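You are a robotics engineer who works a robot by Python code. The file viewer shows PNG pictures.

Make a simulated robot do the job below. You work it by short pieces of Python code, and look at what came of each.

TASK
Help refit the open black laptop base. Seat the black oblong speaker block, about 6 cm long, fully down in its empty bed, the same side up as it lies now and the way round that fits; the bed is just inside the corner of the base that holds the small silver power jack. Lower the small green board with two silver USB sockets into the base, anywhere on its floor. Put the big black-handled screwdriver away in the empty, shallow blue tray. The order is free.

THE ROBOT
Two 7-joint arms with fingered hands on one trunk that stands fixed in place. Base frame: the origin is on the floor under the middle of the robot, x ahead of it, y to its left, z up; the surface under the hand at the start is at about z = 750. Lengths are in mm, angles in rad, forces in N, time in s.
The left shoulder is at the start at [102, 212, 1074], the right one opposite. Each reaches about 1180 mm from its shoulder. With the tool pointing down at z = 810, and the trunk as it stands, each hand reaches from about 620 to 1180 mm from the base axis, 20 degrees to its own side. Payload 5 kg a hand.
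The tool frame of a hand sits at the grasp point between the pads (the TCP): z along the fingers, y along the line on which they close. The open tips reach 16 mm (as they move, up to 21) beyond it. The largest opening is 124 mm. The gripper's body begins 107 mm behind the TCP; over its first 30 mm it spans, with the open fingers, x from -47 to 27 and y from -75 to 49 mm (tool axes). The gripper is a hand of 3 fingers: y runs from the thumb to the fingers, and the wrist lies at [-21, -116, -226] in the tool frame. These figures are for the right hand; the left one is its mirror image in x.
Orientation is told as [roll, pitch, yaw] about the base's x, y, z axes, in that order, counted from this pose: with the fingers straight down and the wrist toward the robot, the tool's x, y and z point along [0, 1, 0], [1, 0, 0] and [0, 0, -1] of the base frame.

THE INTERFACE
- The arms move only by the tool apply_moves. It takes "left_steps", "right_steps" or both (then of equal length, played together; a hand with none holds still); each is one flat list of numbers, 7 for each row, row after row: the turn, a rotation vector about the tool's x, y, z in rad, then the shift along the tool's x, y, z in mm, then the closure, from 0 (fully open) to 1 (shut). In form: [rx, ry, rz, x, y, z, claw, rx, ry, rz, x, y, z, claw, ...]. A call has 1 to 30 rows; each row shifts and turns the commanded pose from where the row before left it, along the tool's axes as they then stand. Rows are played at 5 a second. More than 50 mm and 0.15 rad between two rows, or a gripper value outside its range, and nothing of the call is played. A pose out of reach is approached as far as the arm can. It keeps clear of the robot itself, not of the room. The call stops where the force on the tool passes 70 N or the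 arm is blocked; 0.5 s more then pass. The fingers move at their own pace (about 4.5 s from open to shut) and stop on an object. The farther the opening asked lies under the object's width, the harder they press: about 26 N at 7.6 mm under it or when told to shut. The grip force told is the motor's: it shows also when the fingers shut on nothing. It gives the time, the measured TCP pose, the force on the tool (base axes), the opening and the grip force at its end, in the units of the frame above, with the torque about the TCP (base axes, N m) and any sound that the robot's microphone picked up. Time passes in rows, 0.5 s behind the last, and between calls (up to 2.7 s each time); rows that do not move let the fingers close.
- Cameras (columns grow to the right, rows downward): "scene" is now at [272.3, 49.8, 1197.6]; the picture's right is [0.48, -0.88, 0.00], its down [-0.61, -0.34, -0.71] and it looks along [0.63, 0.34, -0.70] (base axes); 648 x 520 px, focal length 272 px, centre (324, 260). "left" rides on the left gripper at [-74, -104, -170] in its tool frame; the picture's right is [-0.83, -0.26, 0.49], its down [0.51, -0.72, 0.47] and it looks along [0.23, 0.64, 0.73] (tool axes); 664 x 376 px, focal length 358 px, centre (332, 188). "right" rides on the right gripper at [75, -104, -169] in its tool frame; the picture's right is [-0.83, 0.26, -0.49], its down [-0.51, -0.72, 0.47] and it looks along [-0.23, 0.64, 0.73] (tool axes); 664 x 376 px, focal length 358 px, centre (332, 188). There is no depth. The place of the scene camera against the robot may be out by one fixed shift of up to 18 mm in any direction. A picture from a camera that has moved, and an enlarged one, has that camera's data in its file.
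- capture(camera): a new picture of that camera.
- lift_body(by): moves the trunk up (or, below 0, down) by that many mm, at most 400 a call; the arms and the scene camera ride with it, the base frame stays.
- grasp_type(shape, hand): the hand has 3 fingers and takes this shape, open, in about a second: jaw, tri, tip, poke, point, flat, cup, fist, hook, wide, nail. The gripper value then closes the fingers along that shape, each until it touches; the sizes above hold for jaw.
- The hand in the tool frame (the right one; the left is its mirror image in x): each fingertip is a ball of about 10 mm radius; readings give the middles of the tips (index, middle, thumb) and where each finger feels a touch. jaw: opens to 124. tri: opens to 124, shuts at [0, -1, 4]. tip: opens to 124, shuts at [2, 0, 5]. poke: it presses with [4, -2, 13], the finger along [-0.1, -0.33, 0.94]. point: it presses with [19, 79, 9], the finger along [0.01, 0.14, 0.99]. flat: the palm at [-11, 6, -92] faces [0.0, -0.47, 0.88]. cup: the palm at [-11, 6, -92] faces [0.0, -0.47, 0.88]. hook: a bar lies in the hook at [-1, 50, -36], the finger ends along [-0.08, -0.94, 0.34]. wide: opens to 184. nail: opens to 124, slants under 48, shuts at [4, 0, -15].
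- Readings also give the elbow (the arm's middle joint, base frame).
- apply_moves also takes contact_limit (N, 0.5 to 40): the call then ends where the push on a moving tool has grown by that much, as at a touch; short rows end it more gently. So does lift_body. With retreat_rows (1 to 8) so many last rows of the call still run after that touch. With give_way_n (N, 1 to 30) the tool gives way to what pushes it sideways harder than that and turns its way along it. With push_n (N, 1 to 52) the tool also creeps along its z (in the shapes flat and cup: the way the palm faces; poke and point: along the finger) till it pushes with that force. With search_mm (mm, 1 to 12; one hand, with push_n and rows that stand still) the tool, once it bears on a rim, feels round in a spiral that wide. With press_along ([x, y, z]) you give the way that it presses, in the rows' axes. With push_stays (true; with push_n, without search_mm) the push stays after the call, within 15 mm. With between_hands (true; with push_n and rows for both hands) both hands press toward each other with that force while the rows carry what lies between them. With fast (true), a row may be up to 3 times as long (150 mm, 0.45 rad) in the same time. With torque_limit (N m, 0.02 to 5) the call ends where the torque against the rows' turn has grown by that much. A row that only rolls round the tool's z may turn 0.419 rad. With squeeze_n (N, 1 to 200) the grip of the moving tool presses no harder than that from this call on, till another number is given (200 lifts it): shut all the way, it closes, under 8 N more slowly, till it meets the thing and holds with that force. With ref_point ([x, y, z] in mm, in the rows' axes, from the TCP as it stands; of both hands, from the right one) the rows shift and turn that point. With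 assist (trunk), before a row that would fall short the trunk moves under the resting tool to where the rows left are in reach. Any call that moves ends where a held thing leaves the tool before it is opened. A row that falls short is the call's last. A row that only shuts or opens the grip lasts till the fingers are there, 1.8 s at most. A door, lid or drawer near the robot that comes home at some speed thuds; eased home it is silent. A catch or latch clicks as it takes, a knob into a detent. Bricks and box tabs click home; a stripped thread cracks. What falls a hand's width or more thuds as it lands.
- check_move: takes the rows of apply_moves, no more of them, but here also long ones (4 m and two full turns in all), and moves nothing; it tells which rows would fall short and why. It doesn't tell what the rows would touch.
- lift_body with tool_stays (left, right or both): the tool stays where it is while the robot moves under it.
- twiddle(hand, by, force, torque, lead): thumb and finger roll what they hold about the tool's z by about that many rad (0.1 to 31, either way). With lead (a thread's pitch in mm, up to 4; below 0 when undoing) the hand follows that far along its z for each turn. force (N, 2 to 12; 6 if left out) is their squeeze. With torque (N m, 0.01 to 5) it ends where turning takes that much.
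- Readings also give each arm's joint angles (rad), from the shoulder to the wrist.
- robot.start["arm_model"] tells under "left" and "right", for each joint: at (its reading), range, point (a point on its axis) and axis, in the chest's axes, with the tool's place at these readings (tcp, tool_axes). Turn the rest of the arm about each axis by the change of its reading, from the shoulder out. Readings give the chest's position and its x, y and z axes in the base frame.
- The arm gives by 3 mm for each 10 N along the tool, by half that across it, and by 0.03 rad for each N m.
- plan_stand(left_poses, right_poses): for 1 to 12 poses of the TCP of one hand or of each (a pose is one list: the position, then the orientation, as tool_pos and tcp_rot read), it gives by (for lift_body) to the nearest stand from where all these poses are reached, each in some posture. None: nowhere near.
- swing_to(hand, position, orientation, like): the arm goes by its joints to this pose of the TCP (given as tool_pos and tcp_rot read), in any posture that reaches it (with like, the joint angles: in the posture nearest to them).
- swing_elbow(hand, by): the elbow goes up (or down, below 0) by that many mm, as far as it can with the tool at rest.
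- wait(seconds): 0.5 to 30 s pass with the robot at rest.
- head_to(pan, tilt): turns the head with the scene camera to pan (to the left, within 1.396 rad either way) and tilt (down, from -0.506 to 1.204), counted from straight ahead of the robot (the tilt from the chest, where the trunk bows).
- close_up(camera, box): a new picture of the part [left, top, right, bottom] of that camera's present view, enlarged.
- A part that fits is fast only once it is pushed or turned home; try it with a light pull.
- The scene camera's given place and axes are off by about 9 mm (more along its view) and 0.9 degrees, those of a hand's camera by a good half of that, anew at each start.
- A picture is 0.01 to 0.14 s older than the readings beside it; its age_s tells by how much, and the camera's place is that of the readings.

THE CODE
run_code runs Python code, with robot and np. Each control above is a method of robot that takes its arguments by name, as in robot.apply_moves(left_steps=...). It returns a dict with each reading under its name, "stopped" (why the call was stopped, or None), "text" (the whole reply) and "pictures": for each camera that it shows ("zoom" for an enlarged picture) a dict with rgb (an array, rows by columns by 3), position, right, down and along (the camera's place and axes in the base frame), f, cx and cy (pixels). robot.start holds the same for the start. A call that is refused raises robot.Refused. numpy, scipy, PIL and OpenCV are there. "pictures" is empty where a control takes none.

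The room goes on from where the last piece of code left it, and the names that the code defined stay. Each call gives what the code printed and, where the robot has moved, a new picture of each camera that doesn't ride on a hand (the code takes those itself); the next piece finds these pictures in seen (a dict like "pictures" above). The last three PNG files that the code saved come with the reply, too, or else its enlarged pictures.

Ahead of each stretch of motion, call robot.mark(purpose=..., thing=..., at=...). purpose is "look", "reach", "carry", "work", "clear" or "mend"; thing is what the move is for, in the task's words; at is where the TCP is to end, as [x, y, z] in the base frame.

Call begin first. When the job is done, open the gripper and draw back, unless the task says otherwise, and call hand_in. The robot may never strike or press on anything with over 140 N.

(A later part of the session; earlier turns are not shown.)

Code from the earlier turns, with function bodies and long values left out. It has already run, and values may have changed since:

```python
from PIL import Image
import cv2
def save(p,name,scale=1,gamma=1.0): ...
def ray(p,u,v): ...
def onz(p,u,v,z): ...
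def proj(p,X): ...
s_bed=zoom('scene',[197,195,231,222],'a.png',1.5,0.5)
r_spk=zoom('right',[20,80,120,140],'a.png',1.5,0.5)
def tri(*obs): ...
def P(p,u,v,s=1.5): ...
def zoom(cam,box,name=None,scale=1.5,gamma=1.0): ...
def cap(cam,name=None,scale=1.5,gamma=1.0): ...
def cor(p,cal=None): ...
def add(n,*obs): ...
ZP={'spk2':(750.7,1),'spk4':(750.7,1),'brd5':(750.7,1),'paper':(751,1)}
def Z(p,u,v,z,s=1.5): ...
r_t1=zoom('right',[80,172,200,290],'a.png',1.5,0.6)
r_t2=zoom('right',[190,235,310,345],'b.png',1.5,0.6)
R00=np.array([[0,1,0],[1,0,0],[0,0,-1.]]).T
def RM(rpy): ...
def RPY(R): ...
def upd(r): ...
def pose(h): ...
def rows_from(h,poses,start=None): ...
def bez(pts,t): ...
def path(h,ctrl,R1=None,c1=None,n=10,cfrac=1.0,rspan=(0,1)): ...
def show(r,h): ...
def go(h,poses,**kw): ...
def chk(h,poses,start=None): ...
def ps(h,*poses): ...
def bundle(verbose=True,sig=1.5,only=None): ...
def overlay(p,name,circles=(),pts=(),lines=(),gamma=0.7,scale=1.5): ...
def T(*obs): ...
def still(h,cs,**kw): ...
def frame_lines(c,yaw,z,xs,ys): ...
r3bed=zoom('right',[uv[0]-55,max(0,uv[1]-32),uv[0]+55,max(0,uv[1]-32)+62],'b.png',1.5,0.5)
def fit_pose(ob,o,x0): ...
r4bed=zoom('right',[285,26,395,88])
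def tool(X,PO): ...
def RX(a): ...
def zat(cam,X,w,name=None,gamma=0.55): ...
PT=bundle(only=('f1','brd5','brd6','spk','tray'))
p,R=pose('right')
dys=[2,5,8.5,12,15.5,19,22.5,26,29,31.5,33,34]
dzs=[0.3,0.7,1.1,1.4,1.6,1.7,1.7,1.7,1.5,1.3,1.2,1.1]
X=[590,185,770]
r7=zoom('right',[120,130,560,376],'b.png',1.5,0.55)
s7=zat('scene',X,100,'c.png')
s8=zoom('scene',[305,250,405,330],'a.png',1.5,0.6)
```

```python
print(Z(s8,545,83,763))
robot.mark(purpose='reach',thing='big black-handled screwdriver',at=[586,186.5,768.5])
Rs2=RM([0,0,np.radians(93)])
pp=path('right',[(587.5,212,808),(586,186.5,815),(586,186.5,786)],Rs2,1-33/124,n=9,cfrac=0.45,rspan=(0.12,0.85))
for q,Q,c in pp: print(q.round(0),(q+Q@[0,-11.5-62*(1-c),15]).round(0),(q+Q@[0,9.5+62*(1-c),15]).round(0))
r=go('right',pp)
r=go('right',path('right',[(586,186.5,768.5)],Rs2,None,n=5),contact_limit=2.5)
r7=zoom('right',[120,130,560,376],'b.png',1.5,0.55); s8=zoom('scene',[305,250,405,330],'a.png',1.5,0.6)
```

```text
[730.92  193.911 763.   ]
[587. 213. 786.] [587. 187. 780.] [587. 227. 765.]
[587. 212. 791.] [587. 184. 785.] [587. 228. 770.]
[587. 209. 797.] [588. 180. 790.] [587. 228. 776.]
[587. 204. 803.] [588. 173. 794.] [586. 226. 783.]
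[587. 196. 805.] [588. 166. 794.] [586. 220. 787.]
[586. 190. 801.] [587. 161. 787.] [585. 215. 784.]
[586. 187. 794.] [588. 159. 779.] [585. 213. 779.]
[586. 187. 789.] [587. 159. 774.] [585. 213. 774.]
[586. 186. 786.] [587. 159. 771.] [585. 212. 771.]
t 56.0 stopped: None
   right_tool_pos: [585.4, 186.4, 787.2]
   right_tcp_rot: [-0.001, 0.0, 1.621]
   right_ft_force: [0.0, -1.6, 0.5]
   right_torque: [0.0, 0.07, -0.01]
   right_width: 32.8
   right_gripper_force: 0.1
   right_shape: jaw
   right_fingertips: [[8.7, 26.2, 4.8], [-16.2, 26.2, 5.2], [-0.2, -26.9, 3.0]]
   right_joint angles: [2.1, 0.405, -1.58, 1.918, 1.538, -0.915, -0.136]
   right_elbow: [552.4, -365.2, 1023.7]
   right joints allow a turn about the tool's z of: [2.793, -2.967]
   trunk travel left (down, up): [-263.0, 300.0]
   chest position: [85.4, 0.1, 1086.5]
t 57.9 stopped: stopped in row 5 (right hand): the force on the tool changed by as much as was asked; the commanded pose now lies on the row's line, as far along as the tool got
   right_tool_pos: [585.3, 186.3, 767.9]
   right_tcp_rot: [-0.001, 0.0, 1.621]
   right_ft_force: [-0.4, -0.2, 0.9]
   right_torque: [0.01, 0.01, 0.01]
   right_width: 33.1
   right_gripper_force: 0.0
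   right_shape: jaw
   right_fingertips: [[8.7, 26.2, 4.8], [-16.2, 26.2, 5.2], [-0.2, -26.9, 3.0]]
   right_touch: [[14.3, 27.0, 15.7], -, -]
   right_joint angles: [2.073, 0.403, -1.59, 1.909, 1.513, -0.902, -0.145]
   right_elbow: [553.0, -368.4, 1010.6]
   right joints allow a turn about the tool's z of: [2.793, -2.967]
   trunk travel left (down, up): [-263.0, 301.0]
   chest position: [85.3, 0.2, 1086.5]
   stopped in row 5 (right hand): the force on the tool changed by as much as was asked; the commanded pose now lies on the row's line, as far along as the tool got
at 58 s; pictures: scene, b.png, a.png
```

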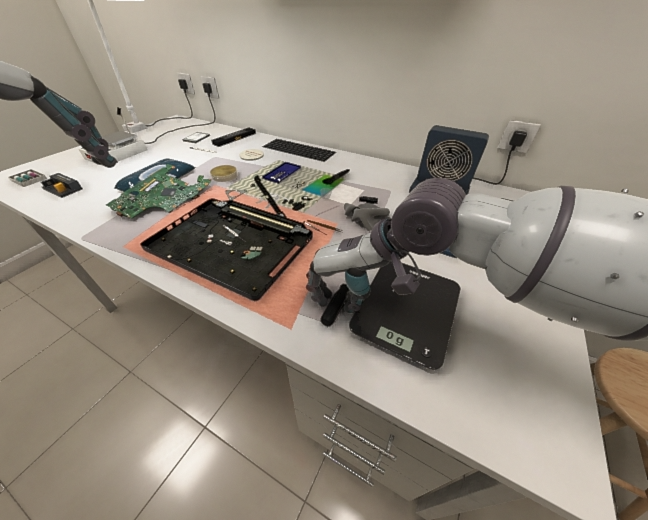

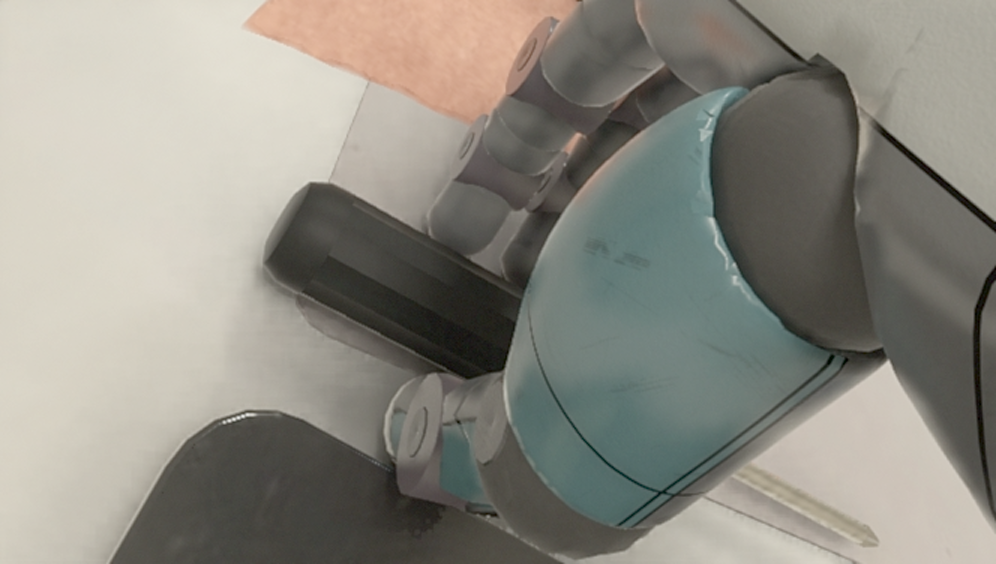

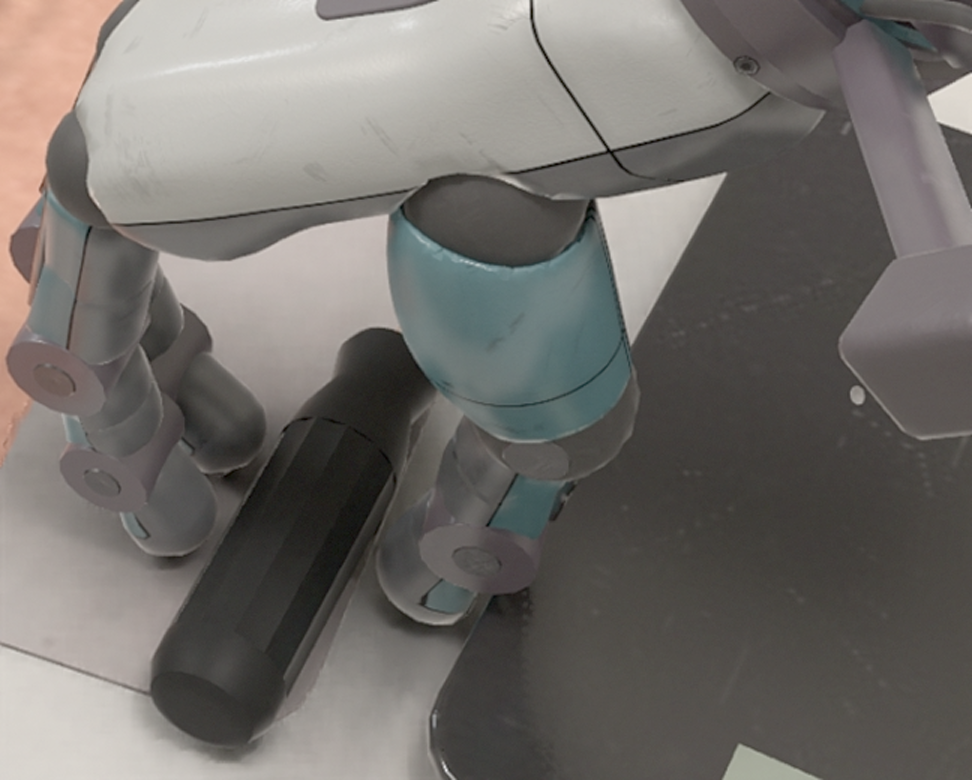

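```python
r=still('right',[1,1],squeeze_n=18)
robot.mark(purpose='carry',thing='big black-handled screwdriver',at=[891,113,769])
p,R=pose('right')
r=go('right',[(p+[0,0.3*i,dz],R,1) for i,dz in enumerate((3,9,17,25))])
POSE8=pose('right')
r8=zoom('right',[120,130,620,376],'b.png',1.5,0.55); s8=zoom('scene',[305,250,405,330],'a.png',1.5,0.6); l8=zoom('left',[530,0,664,110],'c.png',1.5,0.55)
```

```text
t 59.3 stopped: None
   right_tool_pos: [585.3, 186.3, 767.8]
   right_tcp_rot: [0.001, 0.0, 1.621]
   right_ft_force: [-0.4, -0.2, 0.7]
   right_mean force: [-0.09, 0.56, 0.66]
   right_torque: [0.03, 0.03, 0.05]
   right_width: 21.1
   right_gripper_force: 17.7
   right_shape: jaw
   right_fingertips: [[7.4, 19.0, 5.5], [-15.7, 19.6, 5.3], [-0.1, -22.2, 3.5]]
   right_touch: [[9.2, 11.7, 6.5], [-15.6, 12.1, 5.2], [-0.4, -14.7, 3.1]]
   right_joint angles: [2.073, 0.403, -1.59, 1.909, 1.513, -0.902, -0.145]
   right_elbow: [553.0, -368.4, 1010.6]
   right joints allow a turn about the tool's z of: [2.793, -2.967]
   trunk travel left (down, up): [-263.0, 301.0]
   chest position: [85.3, 0.2, 1086.5]
t 60.6 stopped: None
   right_tool_pos: [586.7, 187.5, 792.6]
   right_tcp_rot: [-0.001, 0.0, 1.621]
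   right_ft_force: [-0.6, -0.8, -0.7]
   right_torque: [0.03, 0.02, 0.05]
   right_width: 21.0
   right_gripper_force: 18.3
   right_shape: jaw
   right_fingertips: [[7.4, 19.0, 5.5], [-15.7, 19.6, 5.3], [-0.1, -22.2, 3.5]]
   right_touch: [[7.7, 11.2, 4.5], [-16.6, 11.9, 5.4], [-0.2, -14.8, 3.5]]
   right_joint angles: [2.096, 0.401, -1.564, 1.915, 1.539, -0.929, -0.136]
   right_elbow: [550.8, -365.5, 1026.8]
   right joints allow a turn about the tool's z of: [2.793, -2.967]
   trunk travel left (down, up): [-263.0, 301.0]
   chest position: [85.5, 0.2, 1086.5]
at 61 s; pictures: scene, b.png, a.png, c.png
```

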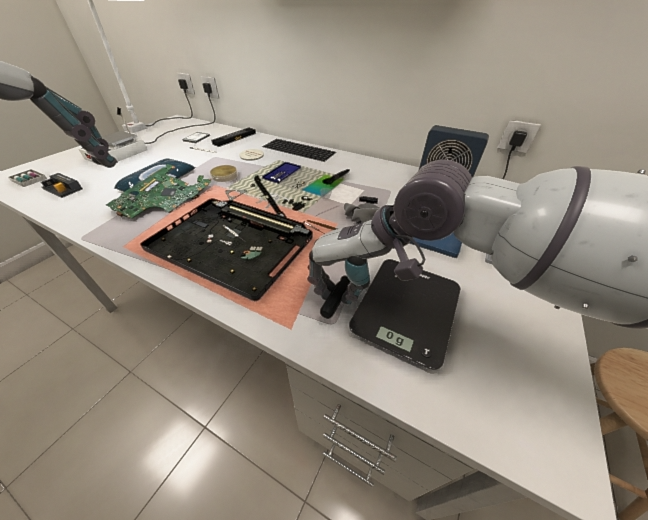

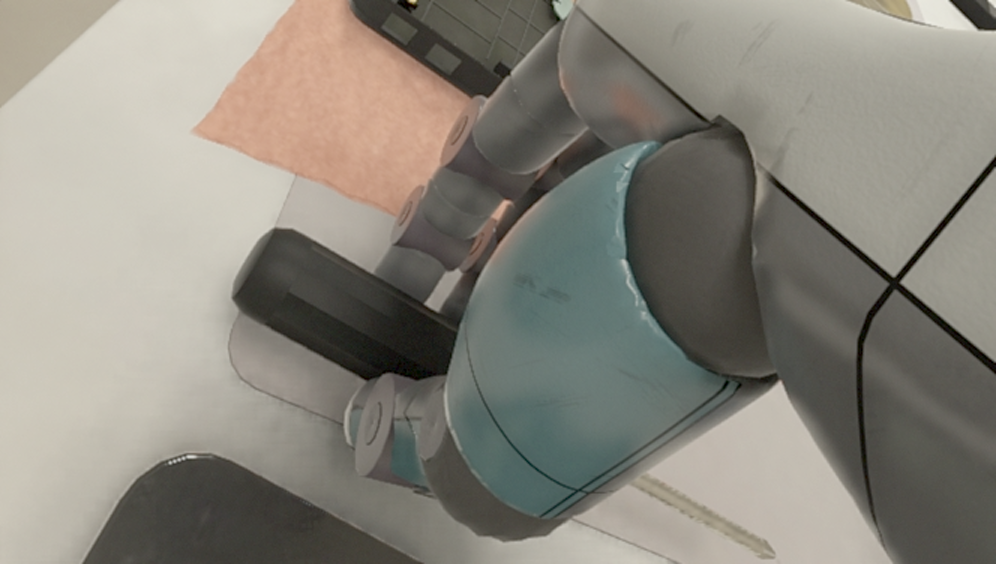

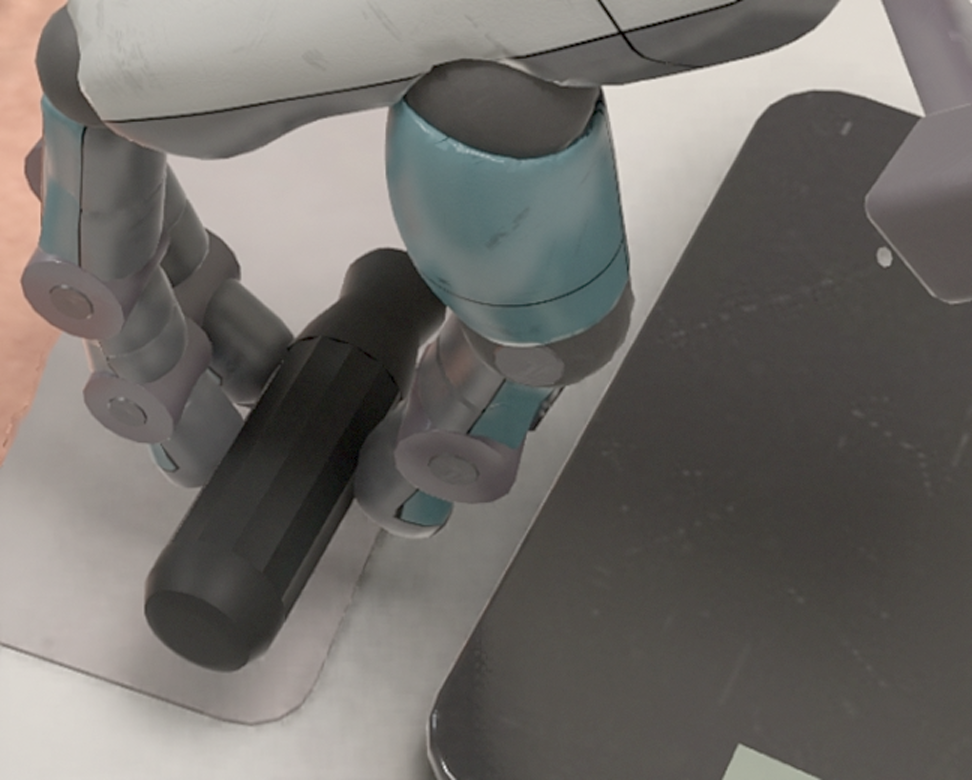

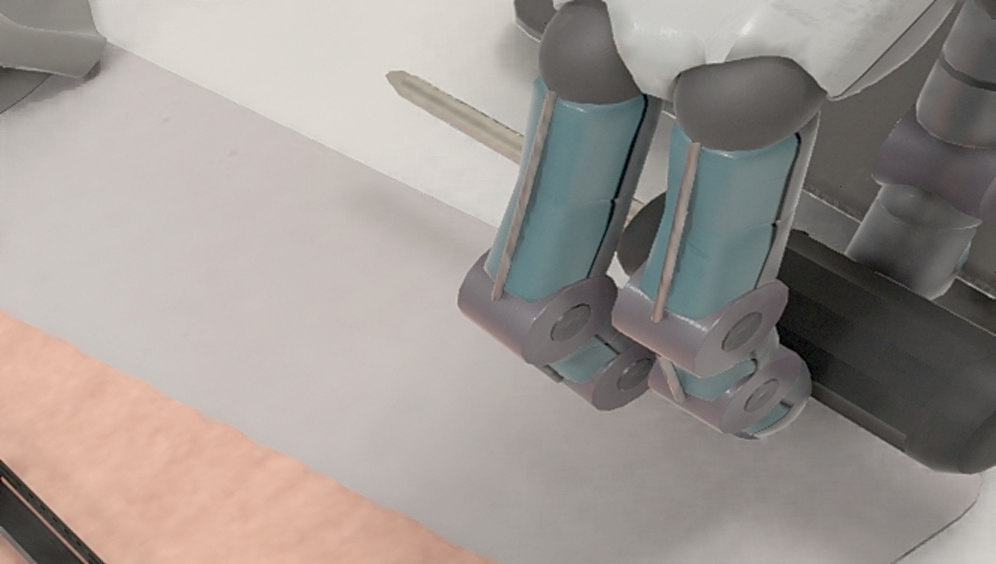

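```python
tipw,e=T((r8,775,557),(l8,386,76)); buttw=Z(s8,197,630,789.8)
tip_t=tool(tipw,POSE8); butt_t=tool(buttw,POSE8); print(tip_t,e,butt_t,np.linalg.norm(tip_t-butt_t))
E=np.array([Z(p_,*uv,764) for p_,uv in [(r_t1,(553,53)),(r_t1,(258,418)),(r_t1,(590,48)),(r_t1,(272,447)),(r_t2,(665,71)),(r_t2,(671,97)),(r_t2,(502,511)),(r_t2,(474,517))]]); print(E)
x0=(E[3,0]+E[7,0])/2; x1=(E[2,0]+E[4,0])/2; y1=(E[0,1]+E[1,1])/2; y0=(E[5,1]+E[6,1])/2
def sd_target(x0,x1,y0,y1,gap):
    th=np.radians(31)
    for _ in range(4):
        b=np.array([x0+10.5*np.cos(th)+gap,y1-10.5*np.sin(th)-gap]); d=np.array([x1,y0])-b; th=np.arctan2(d[0],-d[1])
    a=(tip_t-butt_t); ang0=np.arctan2(*(R00@a)[[1,0]]); yaw=np.arctan2(d[1],d[0])-ang0
    Rr=RM([0,0,yaw]); t=np.r_[b,0]-Rr@butt_t
    print('th',np.degrees(th),'room',np.linalg.norm(d),'yaw',np.degrees(yaw),t)
    return t[:2],Rr
t2,Rtr=sd_target(x0,x1,y0,y1,2.0)
pp=path('right',[(600,186,860),(t2[0]-20,t2[1]+4,870),(t2[0],t2[1],792)],Rtr,1,n=16,rspan=(0.08,0.95))
chk('right',pp)
r=go('right',pp)
POSE9=pose('right')
r9=zoom('right',[120,110,620,376],'b.png',1.5,0.55); s9=zoom('scene',[380,195,480,275],'a.png',1.5,0.6)
R9=cap('right','c.png',1.5,0.7)
```

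```text
[-144.879   -3.891    3.182] [0.9, 0.9] [51.576 -0.581  2.748] 196.4831632684421
[[957.188 162.946 764.   ]
 [859.528 162.631 764.   ]
 [962.788 157.363 764.   ]
 [855.867 157.351 764.   ]
 [963.049  -0.951 764.   ]
 [957.834  -4.713 764.   ]
 [859.393  -5.14  764.   ]
 [856.167  -0.308 764.   ]]
th 30.88352918086286 room 186.81323630397677 yaw 31.84883025501879 [894.738 111.895   2.748]
every row is in reach
right fingertips at the last pose, as now bent (base frame): [[907.0, 129.0, 787.0], [920.0, 109.0, 787.0], [877.0, 101.0, 789.0]]
t 64.3 stopped: None
   right_tool_pos: [893.7, 111.9, 791.5]
   right_tcp_rot: [-0.001, 0.004, 0.561]
   right_ft_force: [0.3, -0.2, -0.8]
   right_torque: [-0.01, -0.01, 0.01]
   right_width: 20.9
   right_gripper_force: 18.1
   right_shape: jaw
   right_fingertips: [[7.4, 19.0, 5.5], [-15.7, 19.6, 5.3], [-1.7, -22.1, 2.3]]
   right_touch: [[7.5, 11.4, 5.4], [-16.1, 11.8, 5.0], [-0.7, -14.6, 2.7]]
   right_joint angles: [2.159, 0.335, -1.613, 1.4, 1.166, -0.955, 0.635]
   right_elbow: [564.1, -337.3, 1049.1]
   right joints allow a turn about the tool's z of: [2.443, -1.745]
   trunk travel left (down, up): [-263.0, 301.0]
   chest position: [85.6, 0.3, 1086.4]
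at 64 s; pictures: scene, b.png, a.png, c.png
```

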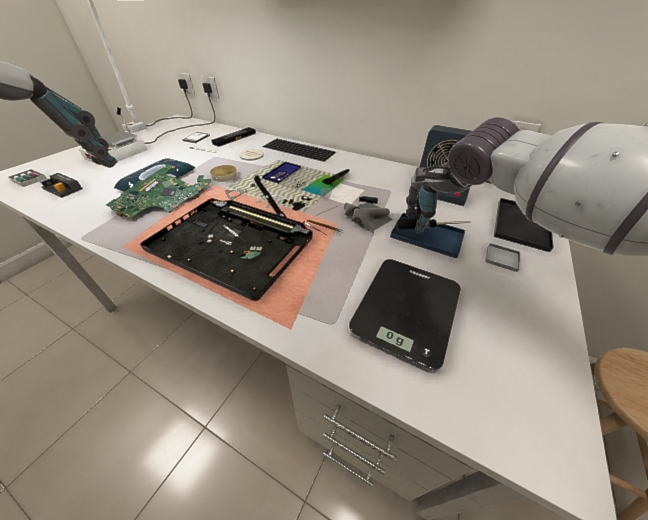

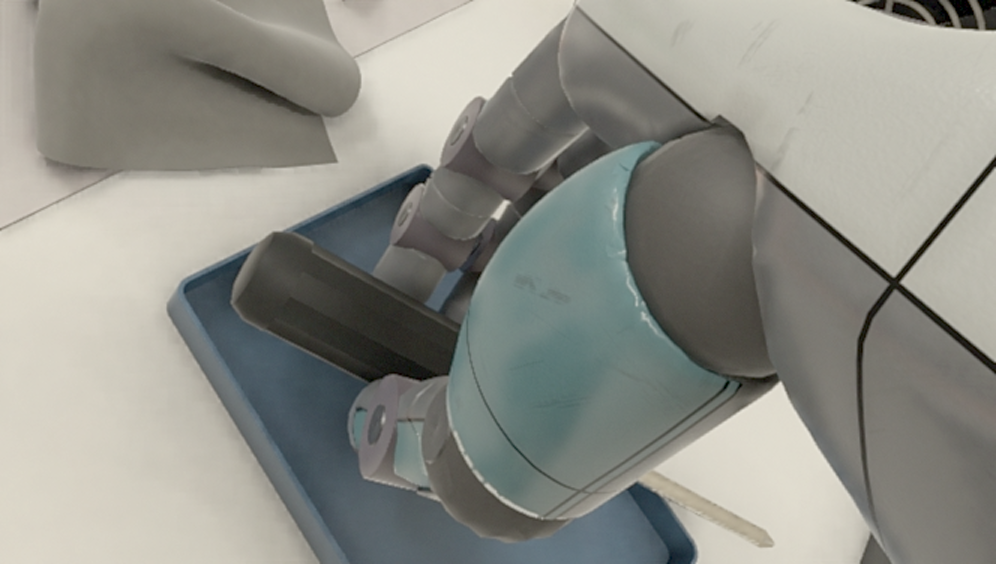

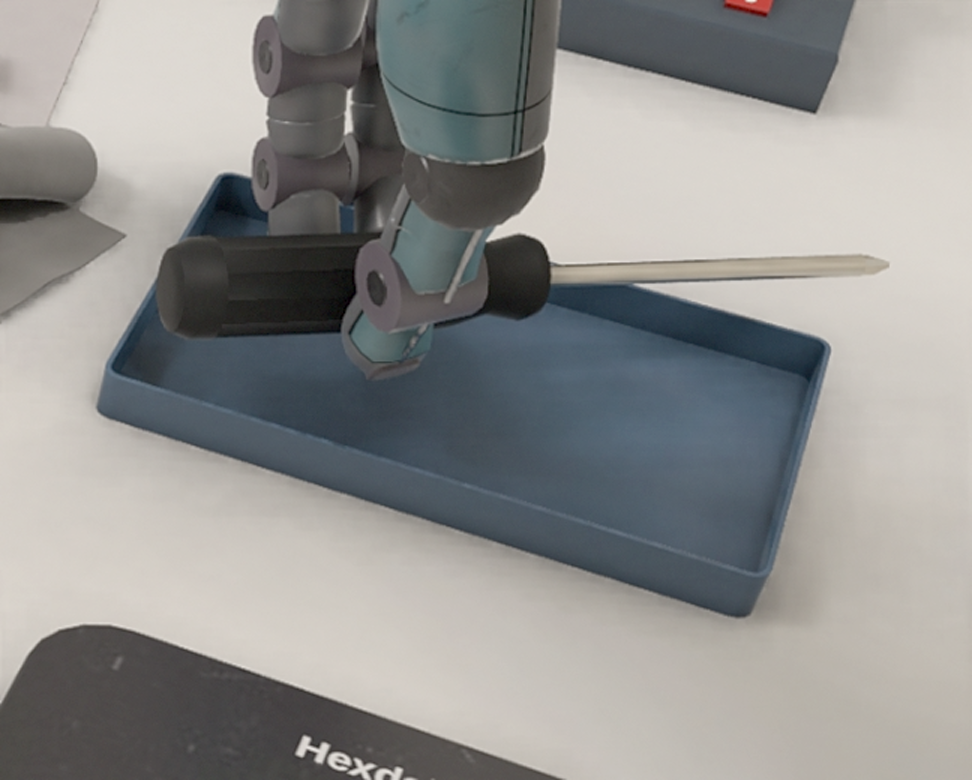

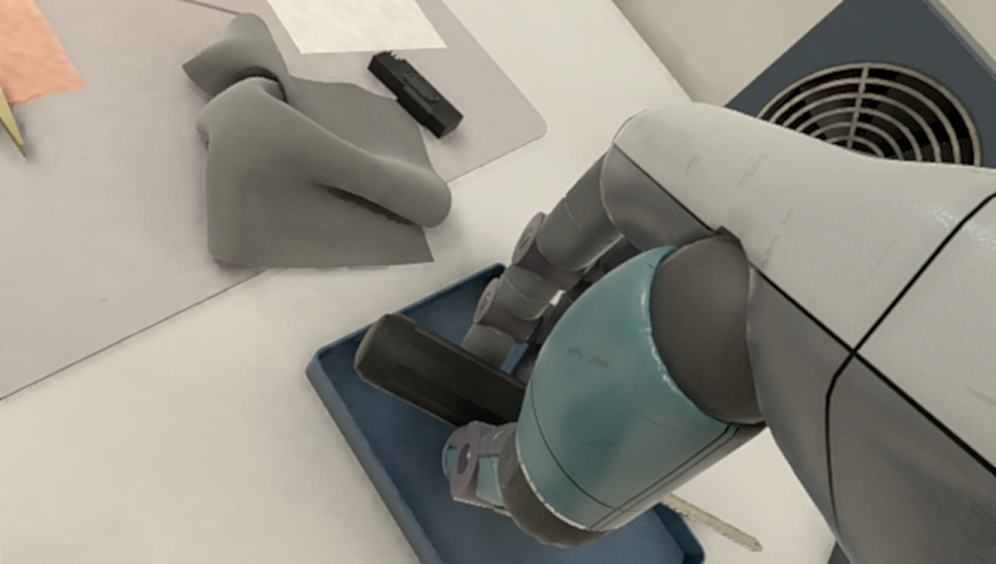

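```python
tipw,e=T((r9,774,545),(s9,889,264)); print(tipw,e)
print('corner',T((r9,179,288),(s9,108,368)),PT['tray3'],T((r9,428,166),(s9,223,175)),PT['tray0'],T((r9,696,558),(s9,828,345)),PT['tray1'])
print('inner edges',Z(r9,205,272,764),Z(r9,380,186,764),Z(r9,200,322,764),Z(r9,335,545,764))
buttw=Z(s9,171,290,788.7); print(buttw, 'face ends',Z(r9,232,294,788.7),Z(r9,256,244,788.7))
tip_t=tool(tipw,POSE9); butt_t=tool(buttw,POSE9); print(tip_t,butt_t)
t2,Rtr=sd_target(x0,x1,y0,y1,2.0)
r9s=zoom('right',[190,0,350,110],'a.png',1.5,0.5)
```

```text
[971.632 -11.111 786.517] [0.03, 0.03]
corner (array([852.666, 162.181, 767.229]), [0.16, 0.16]) [856.363 162.902 763.601] (array([960.777, 162.755, 764.007]), [0.32, 0.32]) [962.583 162.579 763.4  ] (array([959.438,  -4.625, 764.89 ]), [0.33, 0.33]) [963.149  -5.321 763.291]
inner edges [862.978 163.93  764.   ] [935.647 164.234 764.   ] [854.007 151.648 764.   ] [853.568  81.384 764.   ]
[864.049 152.713 788.7  ] face ends [854.889 150.113 788.7  ] [868.221 159.172 788.7  ]
[-145.613    0.561    5.127] [50.335 -3.381  2.763]
th 30.88352918086286 room 186.81323630397677 yaw 29.73086142612511 [894.927 113.366   2.763]
at 64 s; pictures: a.png
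```

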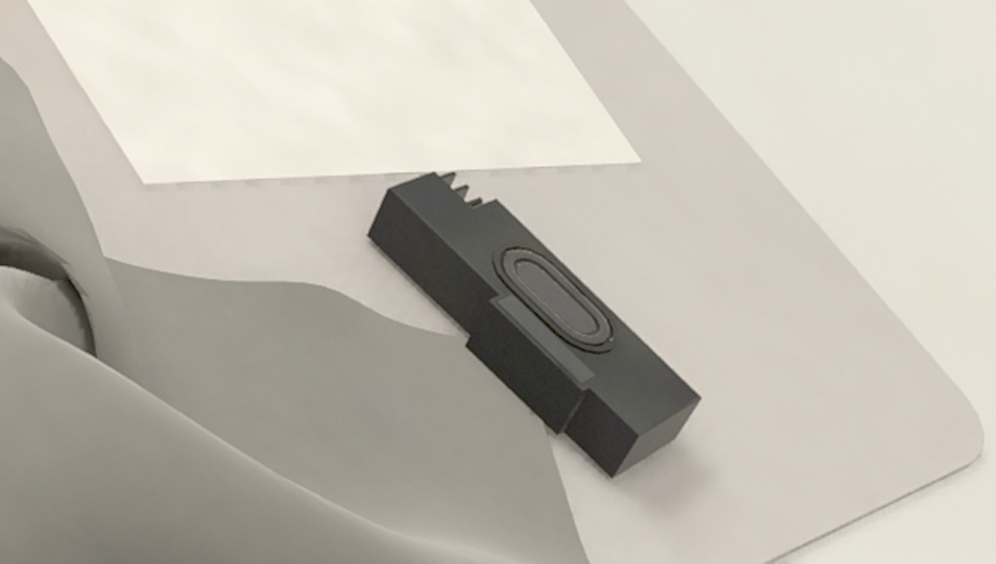

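```python
add('tray3',(r9,177,288)); add('tray0',(r9,428,165)); add('tray1',(r9,697,558)); add('tray4',(r9,338,162))
add('spk0',(r9s,701,398)); add('spk1',(r9s,638,435)); add('spk2',(r9s,612,478)); add('spk3',(r9s,388,191)); add('spk4',(r9s,368,235)); add('spk5',(r9s,497,199)); add('paper',(r9s,642,162))
ZP['brd5']=(752.1,0.5)
PT=bundle(only=('tray','spk','paper'))
zr=np.mean([PT['tray%d'%i][2] for i in range(4)])
E2=[Z(r9,205,272,zr),Z(r9,380,186,zr),Z(r9,200,322,zr),Z(r9,335,545,zr)]; print(zr,E2)
x0=E2[2][0]; y1=E2[0][1]; x1=x0+107; y0=y1-167.5
butt_t=np.array([51.3,-2.2,3.5])
t2,Rtr=sd_target(x0,x1,y0,y1,2.0)
robot.mark(purpose='carry',thing='big black-handled screwdriver',at=[float(t2[0]),float(t2[1]),770])
pp=path('right',[(t2[0],t2[1],788),(t2[0],t2[1],781)],Rtr,1,n=3)+[(np.array([t2[0],t2[1],z]),Rtr,1) for z in (778,775.5,773.5,772,771,770,769,768,767,766)]
r=go('right',pp,contact_limit=3)
r9b=zoom('right',[120,110,620,376],'b.png',1.5,0.55); s9b=zoom('scene',[380,195,480,275],'a.png',1.5,0.6)
```

```text
cost 26.0572106627342
scene [ 0.102  0.289 -0.21 ] [  4.488 -15.014   4.472] +- [2.  2.2 1.1]
left [-0.25   0.685  0.007] [-5.838 -3.897 -3.149] +- [2.2 1.7 1.8]
right [-0.733 -0.283 -0.508] [ 8.49  -4.272  6.73 ] +- [0.6 0.8 0.8]
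spk0 [1005.7  253.9  760. ] [0.16, 0.26, 0.09, 0.29] [0.8 0.8 1.2]
spk1 [985.9 248.2 761.8] [0.14, 0.23, 0.39] [1.1 0.9 1.4]
spk2 [985.6 248.1 751.3] [0.17, 0.08, 0.05, 0.18] [0.7 0.7 1.1]
spk3 [971.1 303.2 761.3] [0.36, 0.58, 0.76, 0.48] [0.8 0.9 1.2]
spk4 [970.8 303.2 751.5] [0.36, 0.18, 0.57, 0.09, 0.27] [0.6 0.7 1.1]
spk5 [992.3 300.2 760.1] [0.35, 0.21, 0.21, 0.23] [0.7 0.8 1.1]
tray0 [960.  163.3 763.6] [0.18, 0.23, 0.44] [1.7 0.8 2. ]
tray1 [959.2  -3.7 765.4] [0.6, 0.47, 0.47] [1.5 1.  1.7]
tray2 [853.5  -3.9 766.4] [0.49, 0.75] [1.1 0.9 1.6]
tray3 [853.5 163.  765. ] [0.35, 0.47, 0.49] [0.9 0.7 1.7]
tray4 [935.4 182.4 750.3] [0.11, 0.13, 0.27] [1.4 0.8 1.9]
paper [1042.5  314.8  750.1] [0.2, 0.42, 0.24, 0.53, 0.11] [1.  0.9 1.2]
765.1289142466762 [array([862.385, 163.512, 765.129]), array([934.157, 163.907, 765.129]), array([853.548, 151.282, 765.129]), array([853.437,  81.282, 765.129])]
th 30.94648938387346 room 186.6739251200896 yaw 30.14305086809246 [892.217 112.855   3.5  ]
t 67.5 stopped: stopped in row 13 (right hand): the force on the tool changed by as much as was asked; the commanded pose now lies on the row's line, as far along as the tool got
   right_tool_pos: [894.7, 114.0, 767.7]
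   right_tcp_rot: [-0.003, -0.006, 0.526]
   right_ft_force: [0.1, 0.3, 0.6]
   right_torque: [-0.01, 0.01, 0.01]
   right_width: 20.3
   right_gripper_force: 17.7
   right_shape: jaw
   right_fingertips: [[8.6, 18.5, 5.7], [-15.7, 19.6, 5.3], [-1.7, -22.1, 2.3]]
   right_touch: [[8.4, 11.8, 5.0], [-15.8, 12.1, 5.7], [-0.6, -14.3, 3.1]]
   right_joint angles: [2.138, 0.33, -1.634, 1.403, 1.11, -0.939, 0.705]
   right_elbow: [564.2, -333.4, 1035.8]
   right joints allow a turn about the tool's z of: [2.269, -1.745]
   trunk travel left (down, up): [-263.0, 300.0]
   chest position: [85.3, 0.2, 1086.8]
   stopped in row 13 (right hand): the force on the tool changed by as much as was asked; the commanded pose now lies on the row's line, as far along as the tool got
at 68 s; pictures: scene, b.png, a.png
```

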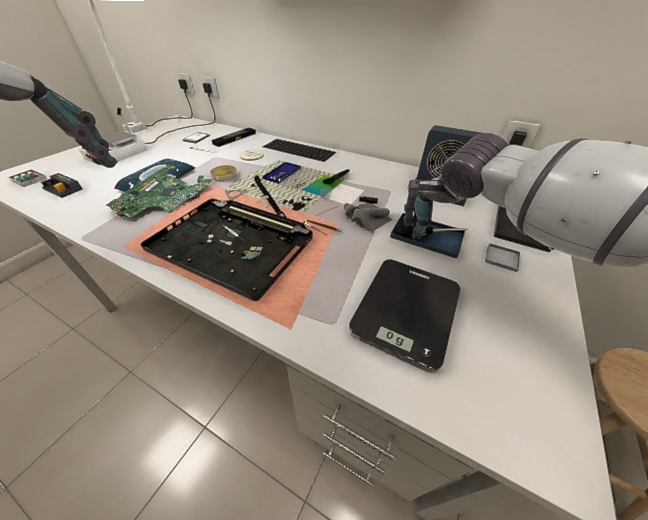

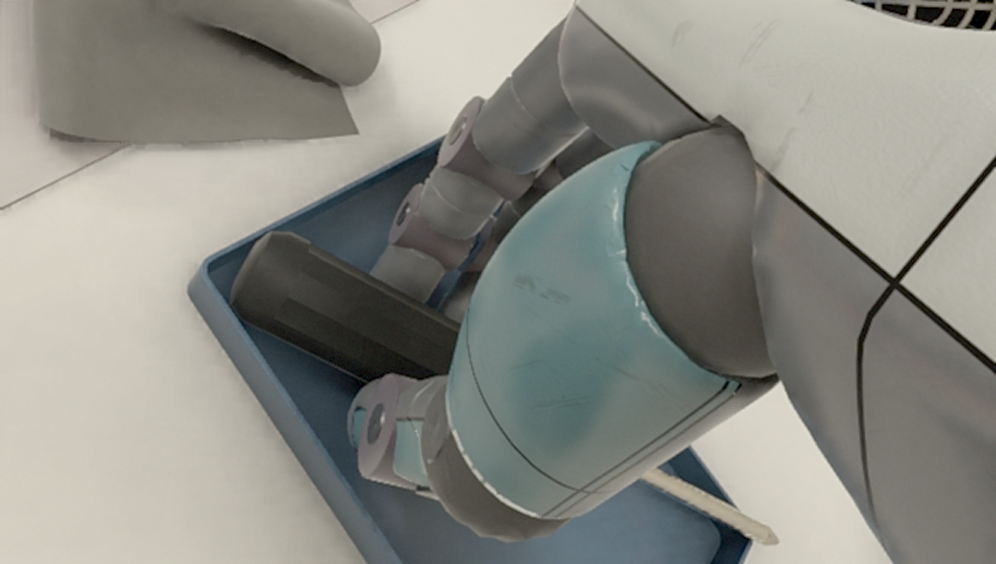

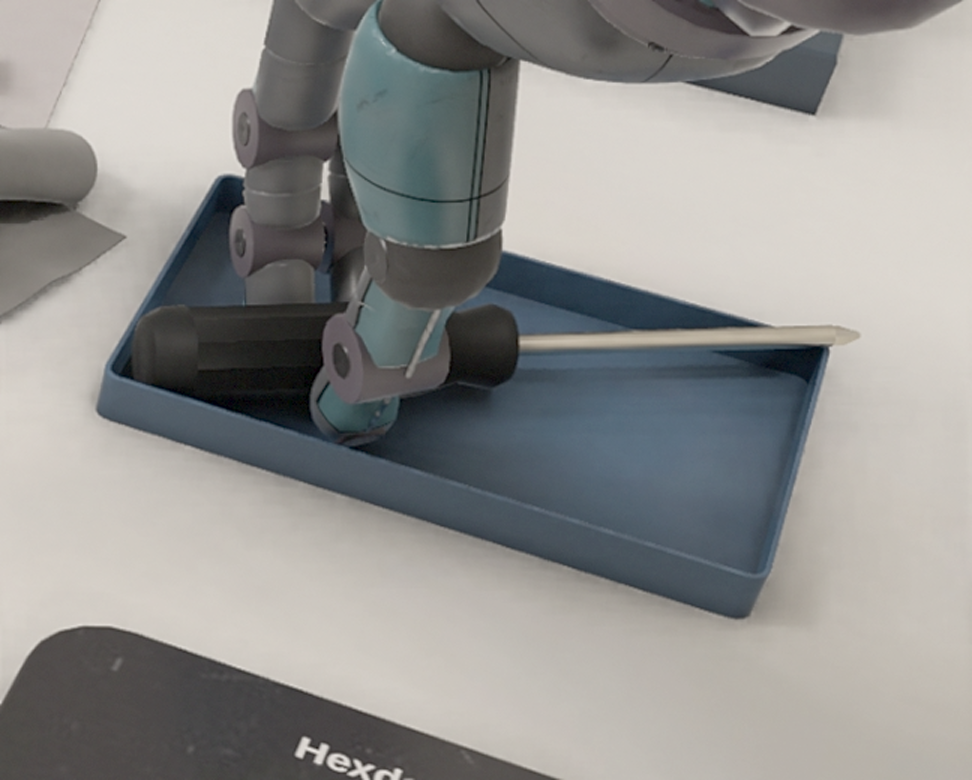

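```python
robot.mark(purpose='clear',thing='big black-handled screwdriver',at=[820,-20,930])
r=still('right',[1-33/124,1-33/124])
p,R=pose('right')
pp=path('right',[p+[0,0,70],p+[0,0,140],(820,-20,930)],R,1-33/124,n=13)
r=go('right',pp)
s10=zoom('scene',[380,195,480,275],'a.png',1.5,0.6)
R10=cap('right','b.png',1.5,0.7)
```

```text
t 68.9 stopped: None
   right_tool_pos: [894.7, 113.9, 767.7]
   right_tcp_rot: [-0.001, -0.006, 0.526]
   right_ft_force: [-0.2, 0.3, 0.9]
   right_mean force: [0.0, 0.13, 0.07]
   right_torque: [-0.02, 0.02, -0.03]
   right_width: 32.4
   right_gripper_force: 0.1
   right_shape: jaw
   right_fingertips: [[9.0, 25.7, 5.5], [-16.2, 25.9, 5.3], [-0.2, -28.2, 3.2]]
   right_joint angles: [2.138, 0.332, -1.634, 1.403, 1.11, -0.939, 0.705]
   right_elbow: [564.2, -333.4, 1035.8]
   right joints allow a turn about the tool's z of: [2.269, -1.745]
   trunk travel left (down, up): [-263.0, 300.0]
   chest position: [85.3, 0.2, 1086.8]
t 72.0 stopped: None
   right_tool_pos: [818.5, -22.6, 928.2]
   right_tcp_rot: [-0.001, -0.006, 0.526]
   right_ft_force: [-0.7, 0.0, -0.2]
   right_torque: [0.01, -0.02, -0.03]
   right_width: 32.4
   right_gripper_force: 0.1
   right_shape: jaw
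   right_fingertips: [[9.0, 25.7, 5.5], [-16.2, 25.9, 5.3], [-0.2, -28.2, 3.2]]
   right_joint angles: [2.309, 0.658, -1.529, 1.761, 1.283, -1.119, 0.658]
   right_elbow: [500.7, -473.4, 1113.4]
   right joints allow a turn about the tool's z of: [2.967, -3.142]
   trunk travel left (down, up): [-263.0, 300.0]
   chest position: [85.6, 0.6, 1085.5]
at 72 s; pictures: scene, a.png, b.png
```

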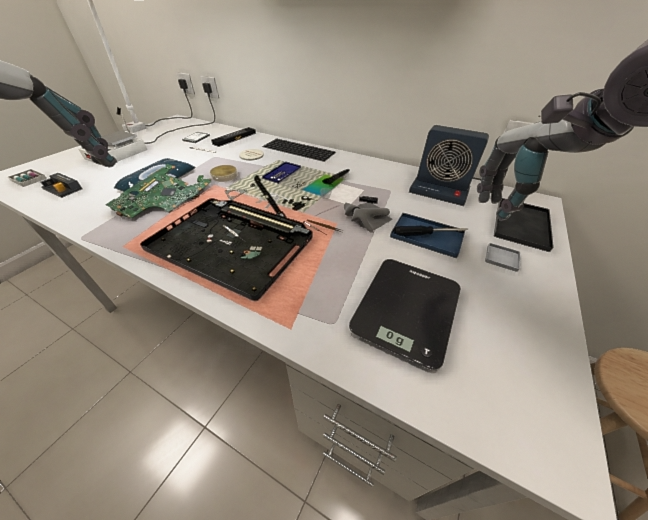

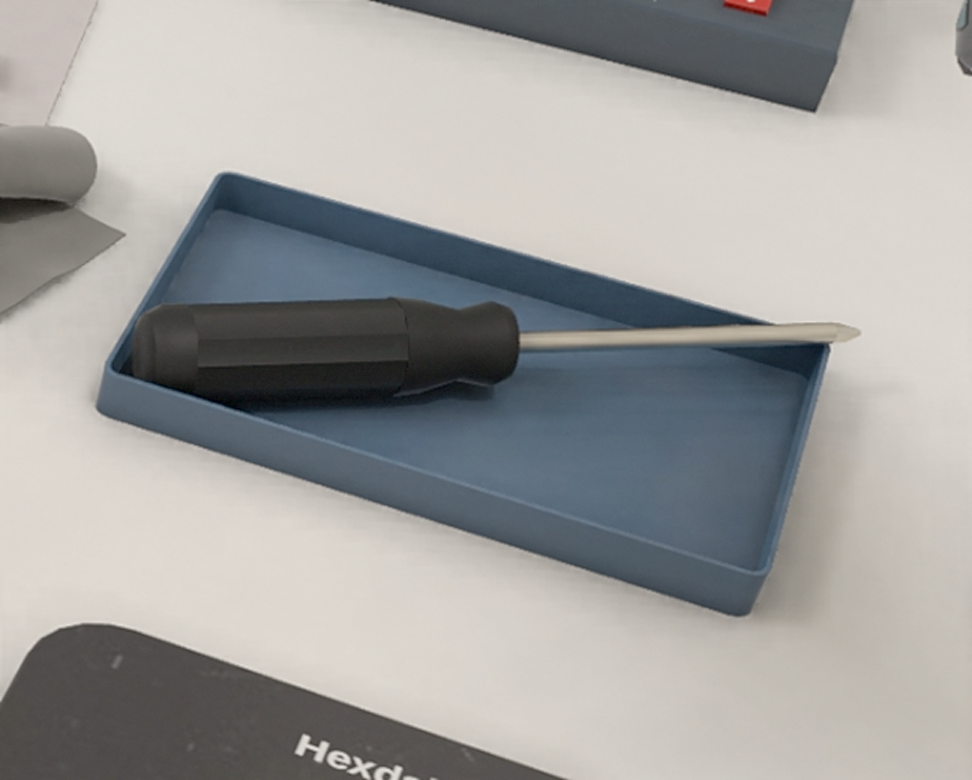

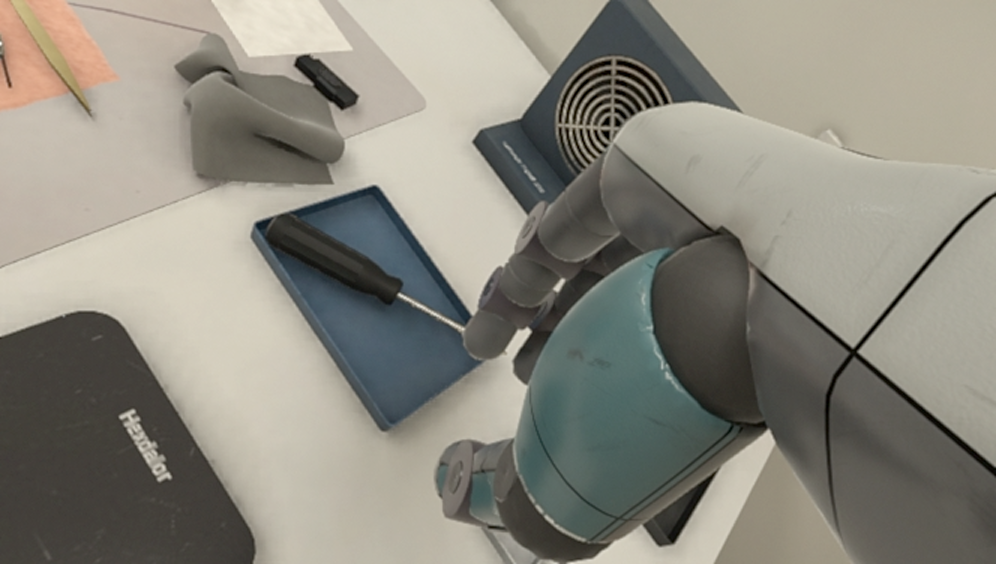

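```python
add('bed_screw',(r4bed,645,395)); add('bed_h1',(r4bed,655,332)); add('bed_h2',(r4bed,726,367)); add('bed_r1',(r4bed,323,328)); add('bed_r2',(r4bed,205,275)); add('bed_r3',(r4bed,324,211)); add('bed_ribRt',(r4bed,388,396)); add('bed_ribRb',(r4bed,351,448)); add('bed_ribLb',(r4bed,326,203)); add('bed_box',(r4bed,331,455))
add('bed_boss',(r4bed,652,195),(s_bed,443,222))
add('bed_ribLt1',(r4bed,364,52),(s_bed,193,381)); add('bed_ribLt2',(r4bed,364,150),(s_bed,302,423))
add('bed_padL',(r4bed,433,175),(s_bed,325,387))
add('bed_jack',(r4bed,626,214),(s_bed,464,248))
add('bed_plNL',(r4bed,596,280),(s_bed,534,292),(r3bed,676,20)); add('bed_plNR',(r4bed,606,409),(s_bed,668,338),(r3bed,792,177))
add('bed_wribT',(r4bed,508,67),(s_bed,265,278)); add('bed_batt',(r4bed,505,420),(s_bed,653,412),(r3bed,729,247))
for k in ('bed_r1','bed_r2','bed_r3'): ZP[k]=(758.5,0.3)
for k in ('bed_ribRb','bed_ribLb'): ZP[k]=(758,0.4)
PT=bundle(only=('bed','spk','base'))
save(r4bed['rgb'][0:376,180:560],'a.png',2.6,0.45)
```

```text
cost 41.70609457666622
scene [ 0.448  0.44  -0.127] [  3.697 -12.53    3.044] +- [1.6 2.4 0.8]
left [-0.058  0.529  0.18 ] [-5.863 -4.166 -6.132] +- [2.2 1.6 1.7]
right [-0.611 -0.085 -0.379] [10.073 -4.314  4.38 ] +- [0.5 0.8 0.6]
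spk0 [1006.3  252.3  763.7] [0.06, 0.35, 0.19, 0.53] [0.8 0.5 0.9]
spk1 [986.7 246.8 765.2] [0.27, 0.32, 0.64] [1.1 0.7 1.3]
spk2 [986.3 246.6 754.8] [0.25, 0.21, 0.23, 0.45] [0.8 0.5 0.9]
spk3 [972.  301.8 764.7] [0.36, 0.54, 0.95, 0.56] [0.9 0.7 0.9]
spk4 [971.6 301.8 754.9] [0.38, 0.2, 0.42, 0.23, 0.4] [0.6 0.5 0.7]
spk5 [993.  298.6 763.7] [0.38, 0.28, 0.35, 0.5] [0.8 0.6 0.8]
base0 [556.4 656.5 765.1] [0.02, 0.03] [1.9 3.  3. ]
base1 [533.8 540.4 765.3] [0.57, 0.62, 0.12] [0.7 1.5 2.3]
base2 [603.3 472.9 765.6] [0.25, 1.47, 0.2] [1.4 1.  2.5]
base3 [555.7 427.6 765. ] [0.68, 1.05, 0.19] [0.8 0.6 2.2]
base4 [538.  352.2 765.4] [0.36, 0.65] [1.3 1.1 2.3]
base5 [679.7 417.5 765.3] [0.3, 0.53] [2.2 1.4 2.5]
base6 [697.  565.6 769.1] [0.47, 0.66, 0.24] [2.7 2.2 2.8]
base7 [650.5 470.5 762.3] [0.83, 1.6, 0.42] [2.  1.1 2.7]
base8 [596.  504.4 759.3] [0.21, 0.33, 0.08] [1.4 1.3 2.6]
base9 [594.2 566.5 759.5] [0.16, 0.11, 0.05] [1.4 2.  2.7]
bed_screw [732.7 625.4 774.9] [0.07, 0.11, 0.04] [0.8 1.  0.9]
bed_h1 [735.1 638.3 773.9] [0.04, 0.13, 0.02] [0.9 1.1 0.9]
bed_h2 [744.7 638.6 773.7] [0.04, 0.17, 0.01] [0.9 1.1 0.9]
bed_r1 [701.6 634.6 758.4] [0.12, 0.33, 0.17] [0.6 0.7 0.3]
bed_r2 [687.2 634.4 758.4] [0.19, 0.08, 0.39] [0.6 0.7 0.3]
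bed_r3 [701.1 654.7 758.4] [0.19, 0.3, 0.37] [0.6 0.7 0.3]
bed_ribRt [706.3 618.8 765.4] [0.15, 0.45, 0.08] [0.7 1.  0.9]
bed_ribRb [705.7 617.7 758.1] [0.17, 0.52, 0.09] [0.6 0.7 0.4]
bed_ribLb [701.5 657.1 757.8] [0.31, 0.3, 0.39] [0.6 0.8 0.4]
bed_box [701.1 609.3 762.8] [0.09, 0.12, 0.1] [0.7 0.9 0.9]
bed_boss [738.2 669.1 769.9] [0.04, 0.12] [1.5 2.8 1.8]
bed_ribLt1 [701.7 674.4 766. ] [0.14, 0.43] [1.  2.3 1.6]
bed_ribLt2 [702.3 657.6 765.4] [0.04, 0.12] [1.  2.3 1.6]
bed_padL [714.4 668.4 759.8] [0.13, 0.39] [1.2 2.5 1.7]
bed_jack [733.1 659.7 771.9] [0.04, 0.12] [1.4 2.7 1.8]
bed_plNL [727.7 642.7 773.9] [0.44, 0.25, 0.34] [1.1 1.4 1.1]
bed_plNR [727.5 619.9 775.2] [0.3, 0.53, 0.34] [1.  1.2 1. ]
bed_wribT [718.1 677.9 770.5] [0.0, 0.01] [1.2 2.5 1.6]
bed_batt [715.9 612.6 773.6] [0.19, 0.27, 0.15] [0.8 1.  0.9]
at 72 s; pictures: a.png
```

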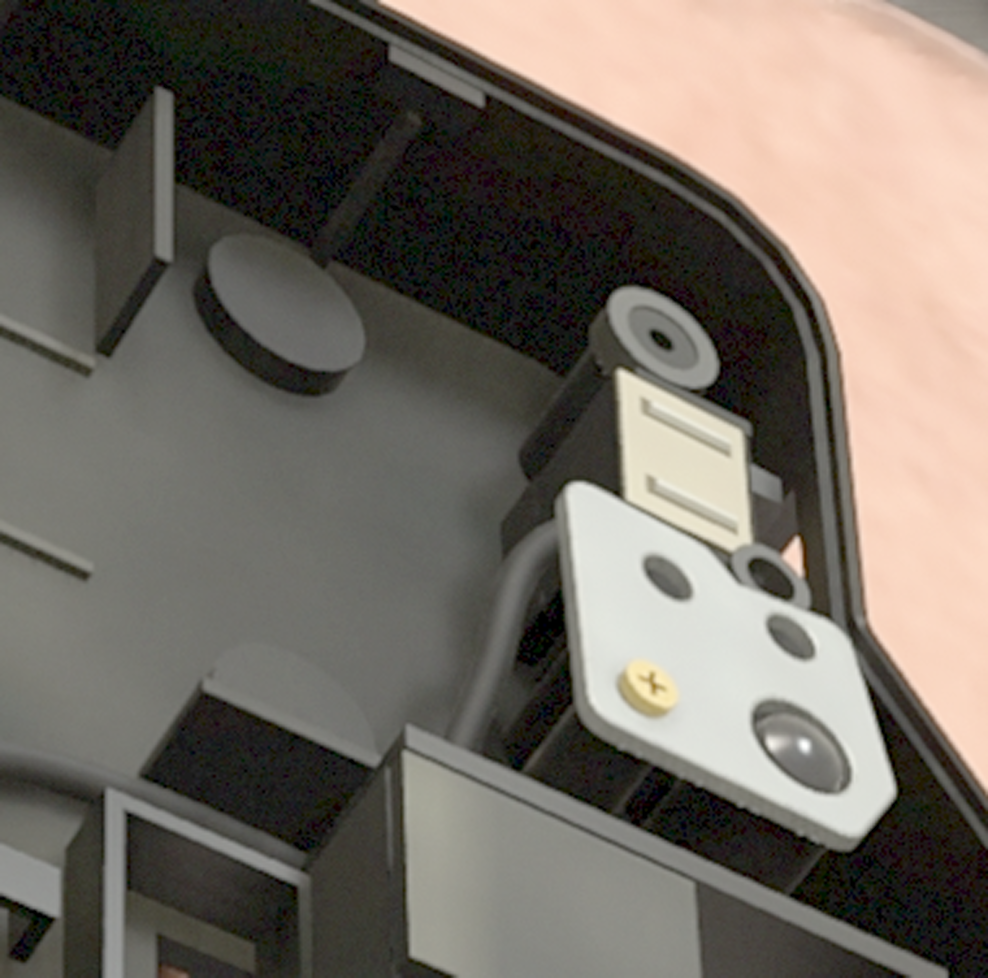

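```python
def rect(p,c,z,w,h,s=10,yaw=0,gamma=0.5,grid=10,label=True):
    # top view: picture up = +x', picture left = +y'
    cc=cor(p); u,v=np.meshgrid(np.arange(w*s)+0.5,np.arange(h*s)+0.5)
    a=h/2-v/s; b=w/2-u/s; cs,sn=np.cos(yaw),np.sin(yaw)
    X=np.stack([c[0]+a*cs-b*sn,c[1]+a*sn+b*cs,np.full_like(a,z)],-1)-cc['position']
    zz=X@cc['along']; U=cc['cx']+cc['f']*(X@cc['right'])/zz-0.5; V=cc['cy']+cc['f']*(X@cc['down'])/zz-0.5
    im=(np.clip(p['rgb']/255.,0,1)**gamma*255).astype(np.uint8)
    o=cv2.remap(im,U.astype(np.float32),V.astype(np.float32),cv2.INTER_CUBIC)
    if grid:
        ox,oy=(c[0],c[1]) if yaw==0 else (0,0)
        for gx in np.arange(np.ceil((ox-h/2)/grid)*grid,ox+h/2,grid):
            for gy in np.arange(np.ceil((oy-w/2)/grid)*grid,oy+w/2,grid):
                q=(int((w/2-(gy-oy))*s),int((h/2-(gx-ox))*s)); cv2.drawMarker(o,q,(255,255,0),cv2.MARKER_CROSS,5)
                if label: cv2.putText(o,'%d'%gy,(q[0]-12,12),0,0.4,(255,60,60)); cv2.putText(o,'%d'%gx,(0,q[1]+4),0,0.4,(255,60,60))
    return o
Image.fromarray(np.vstack([rect(r4bed,(718,648),758,90,50),rect(s_bed,(718,648),758,90,50)])).save('a.png')
Image.fromarray(np.vstack([rect(r4bed,(718,648),765.5,90,50),rect(r3bed,(718,648),758,90,50,gamma=0.7)])).save('b.png')
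sc=(PT['spk1']+PT['spk3'])/2; e=PT['spk3']-PT['spk1']; ys=np.arctan2(-e[0],e[1]); print(sc,np.degrees(ys),np.linalg.norm(e))
Image.fromarray(np.vstack([rect(r_spk,sc,sc[2],80,50,yaw=ys),rect(r9s,sc,sc[2],80,50,yaw=ys)])).save('c.png')
```

```text
[979.325 274.272 764.923] 14.928821424057247 56.919323422356214
at 72 s; pictures: a.png, b.png, c.png
```

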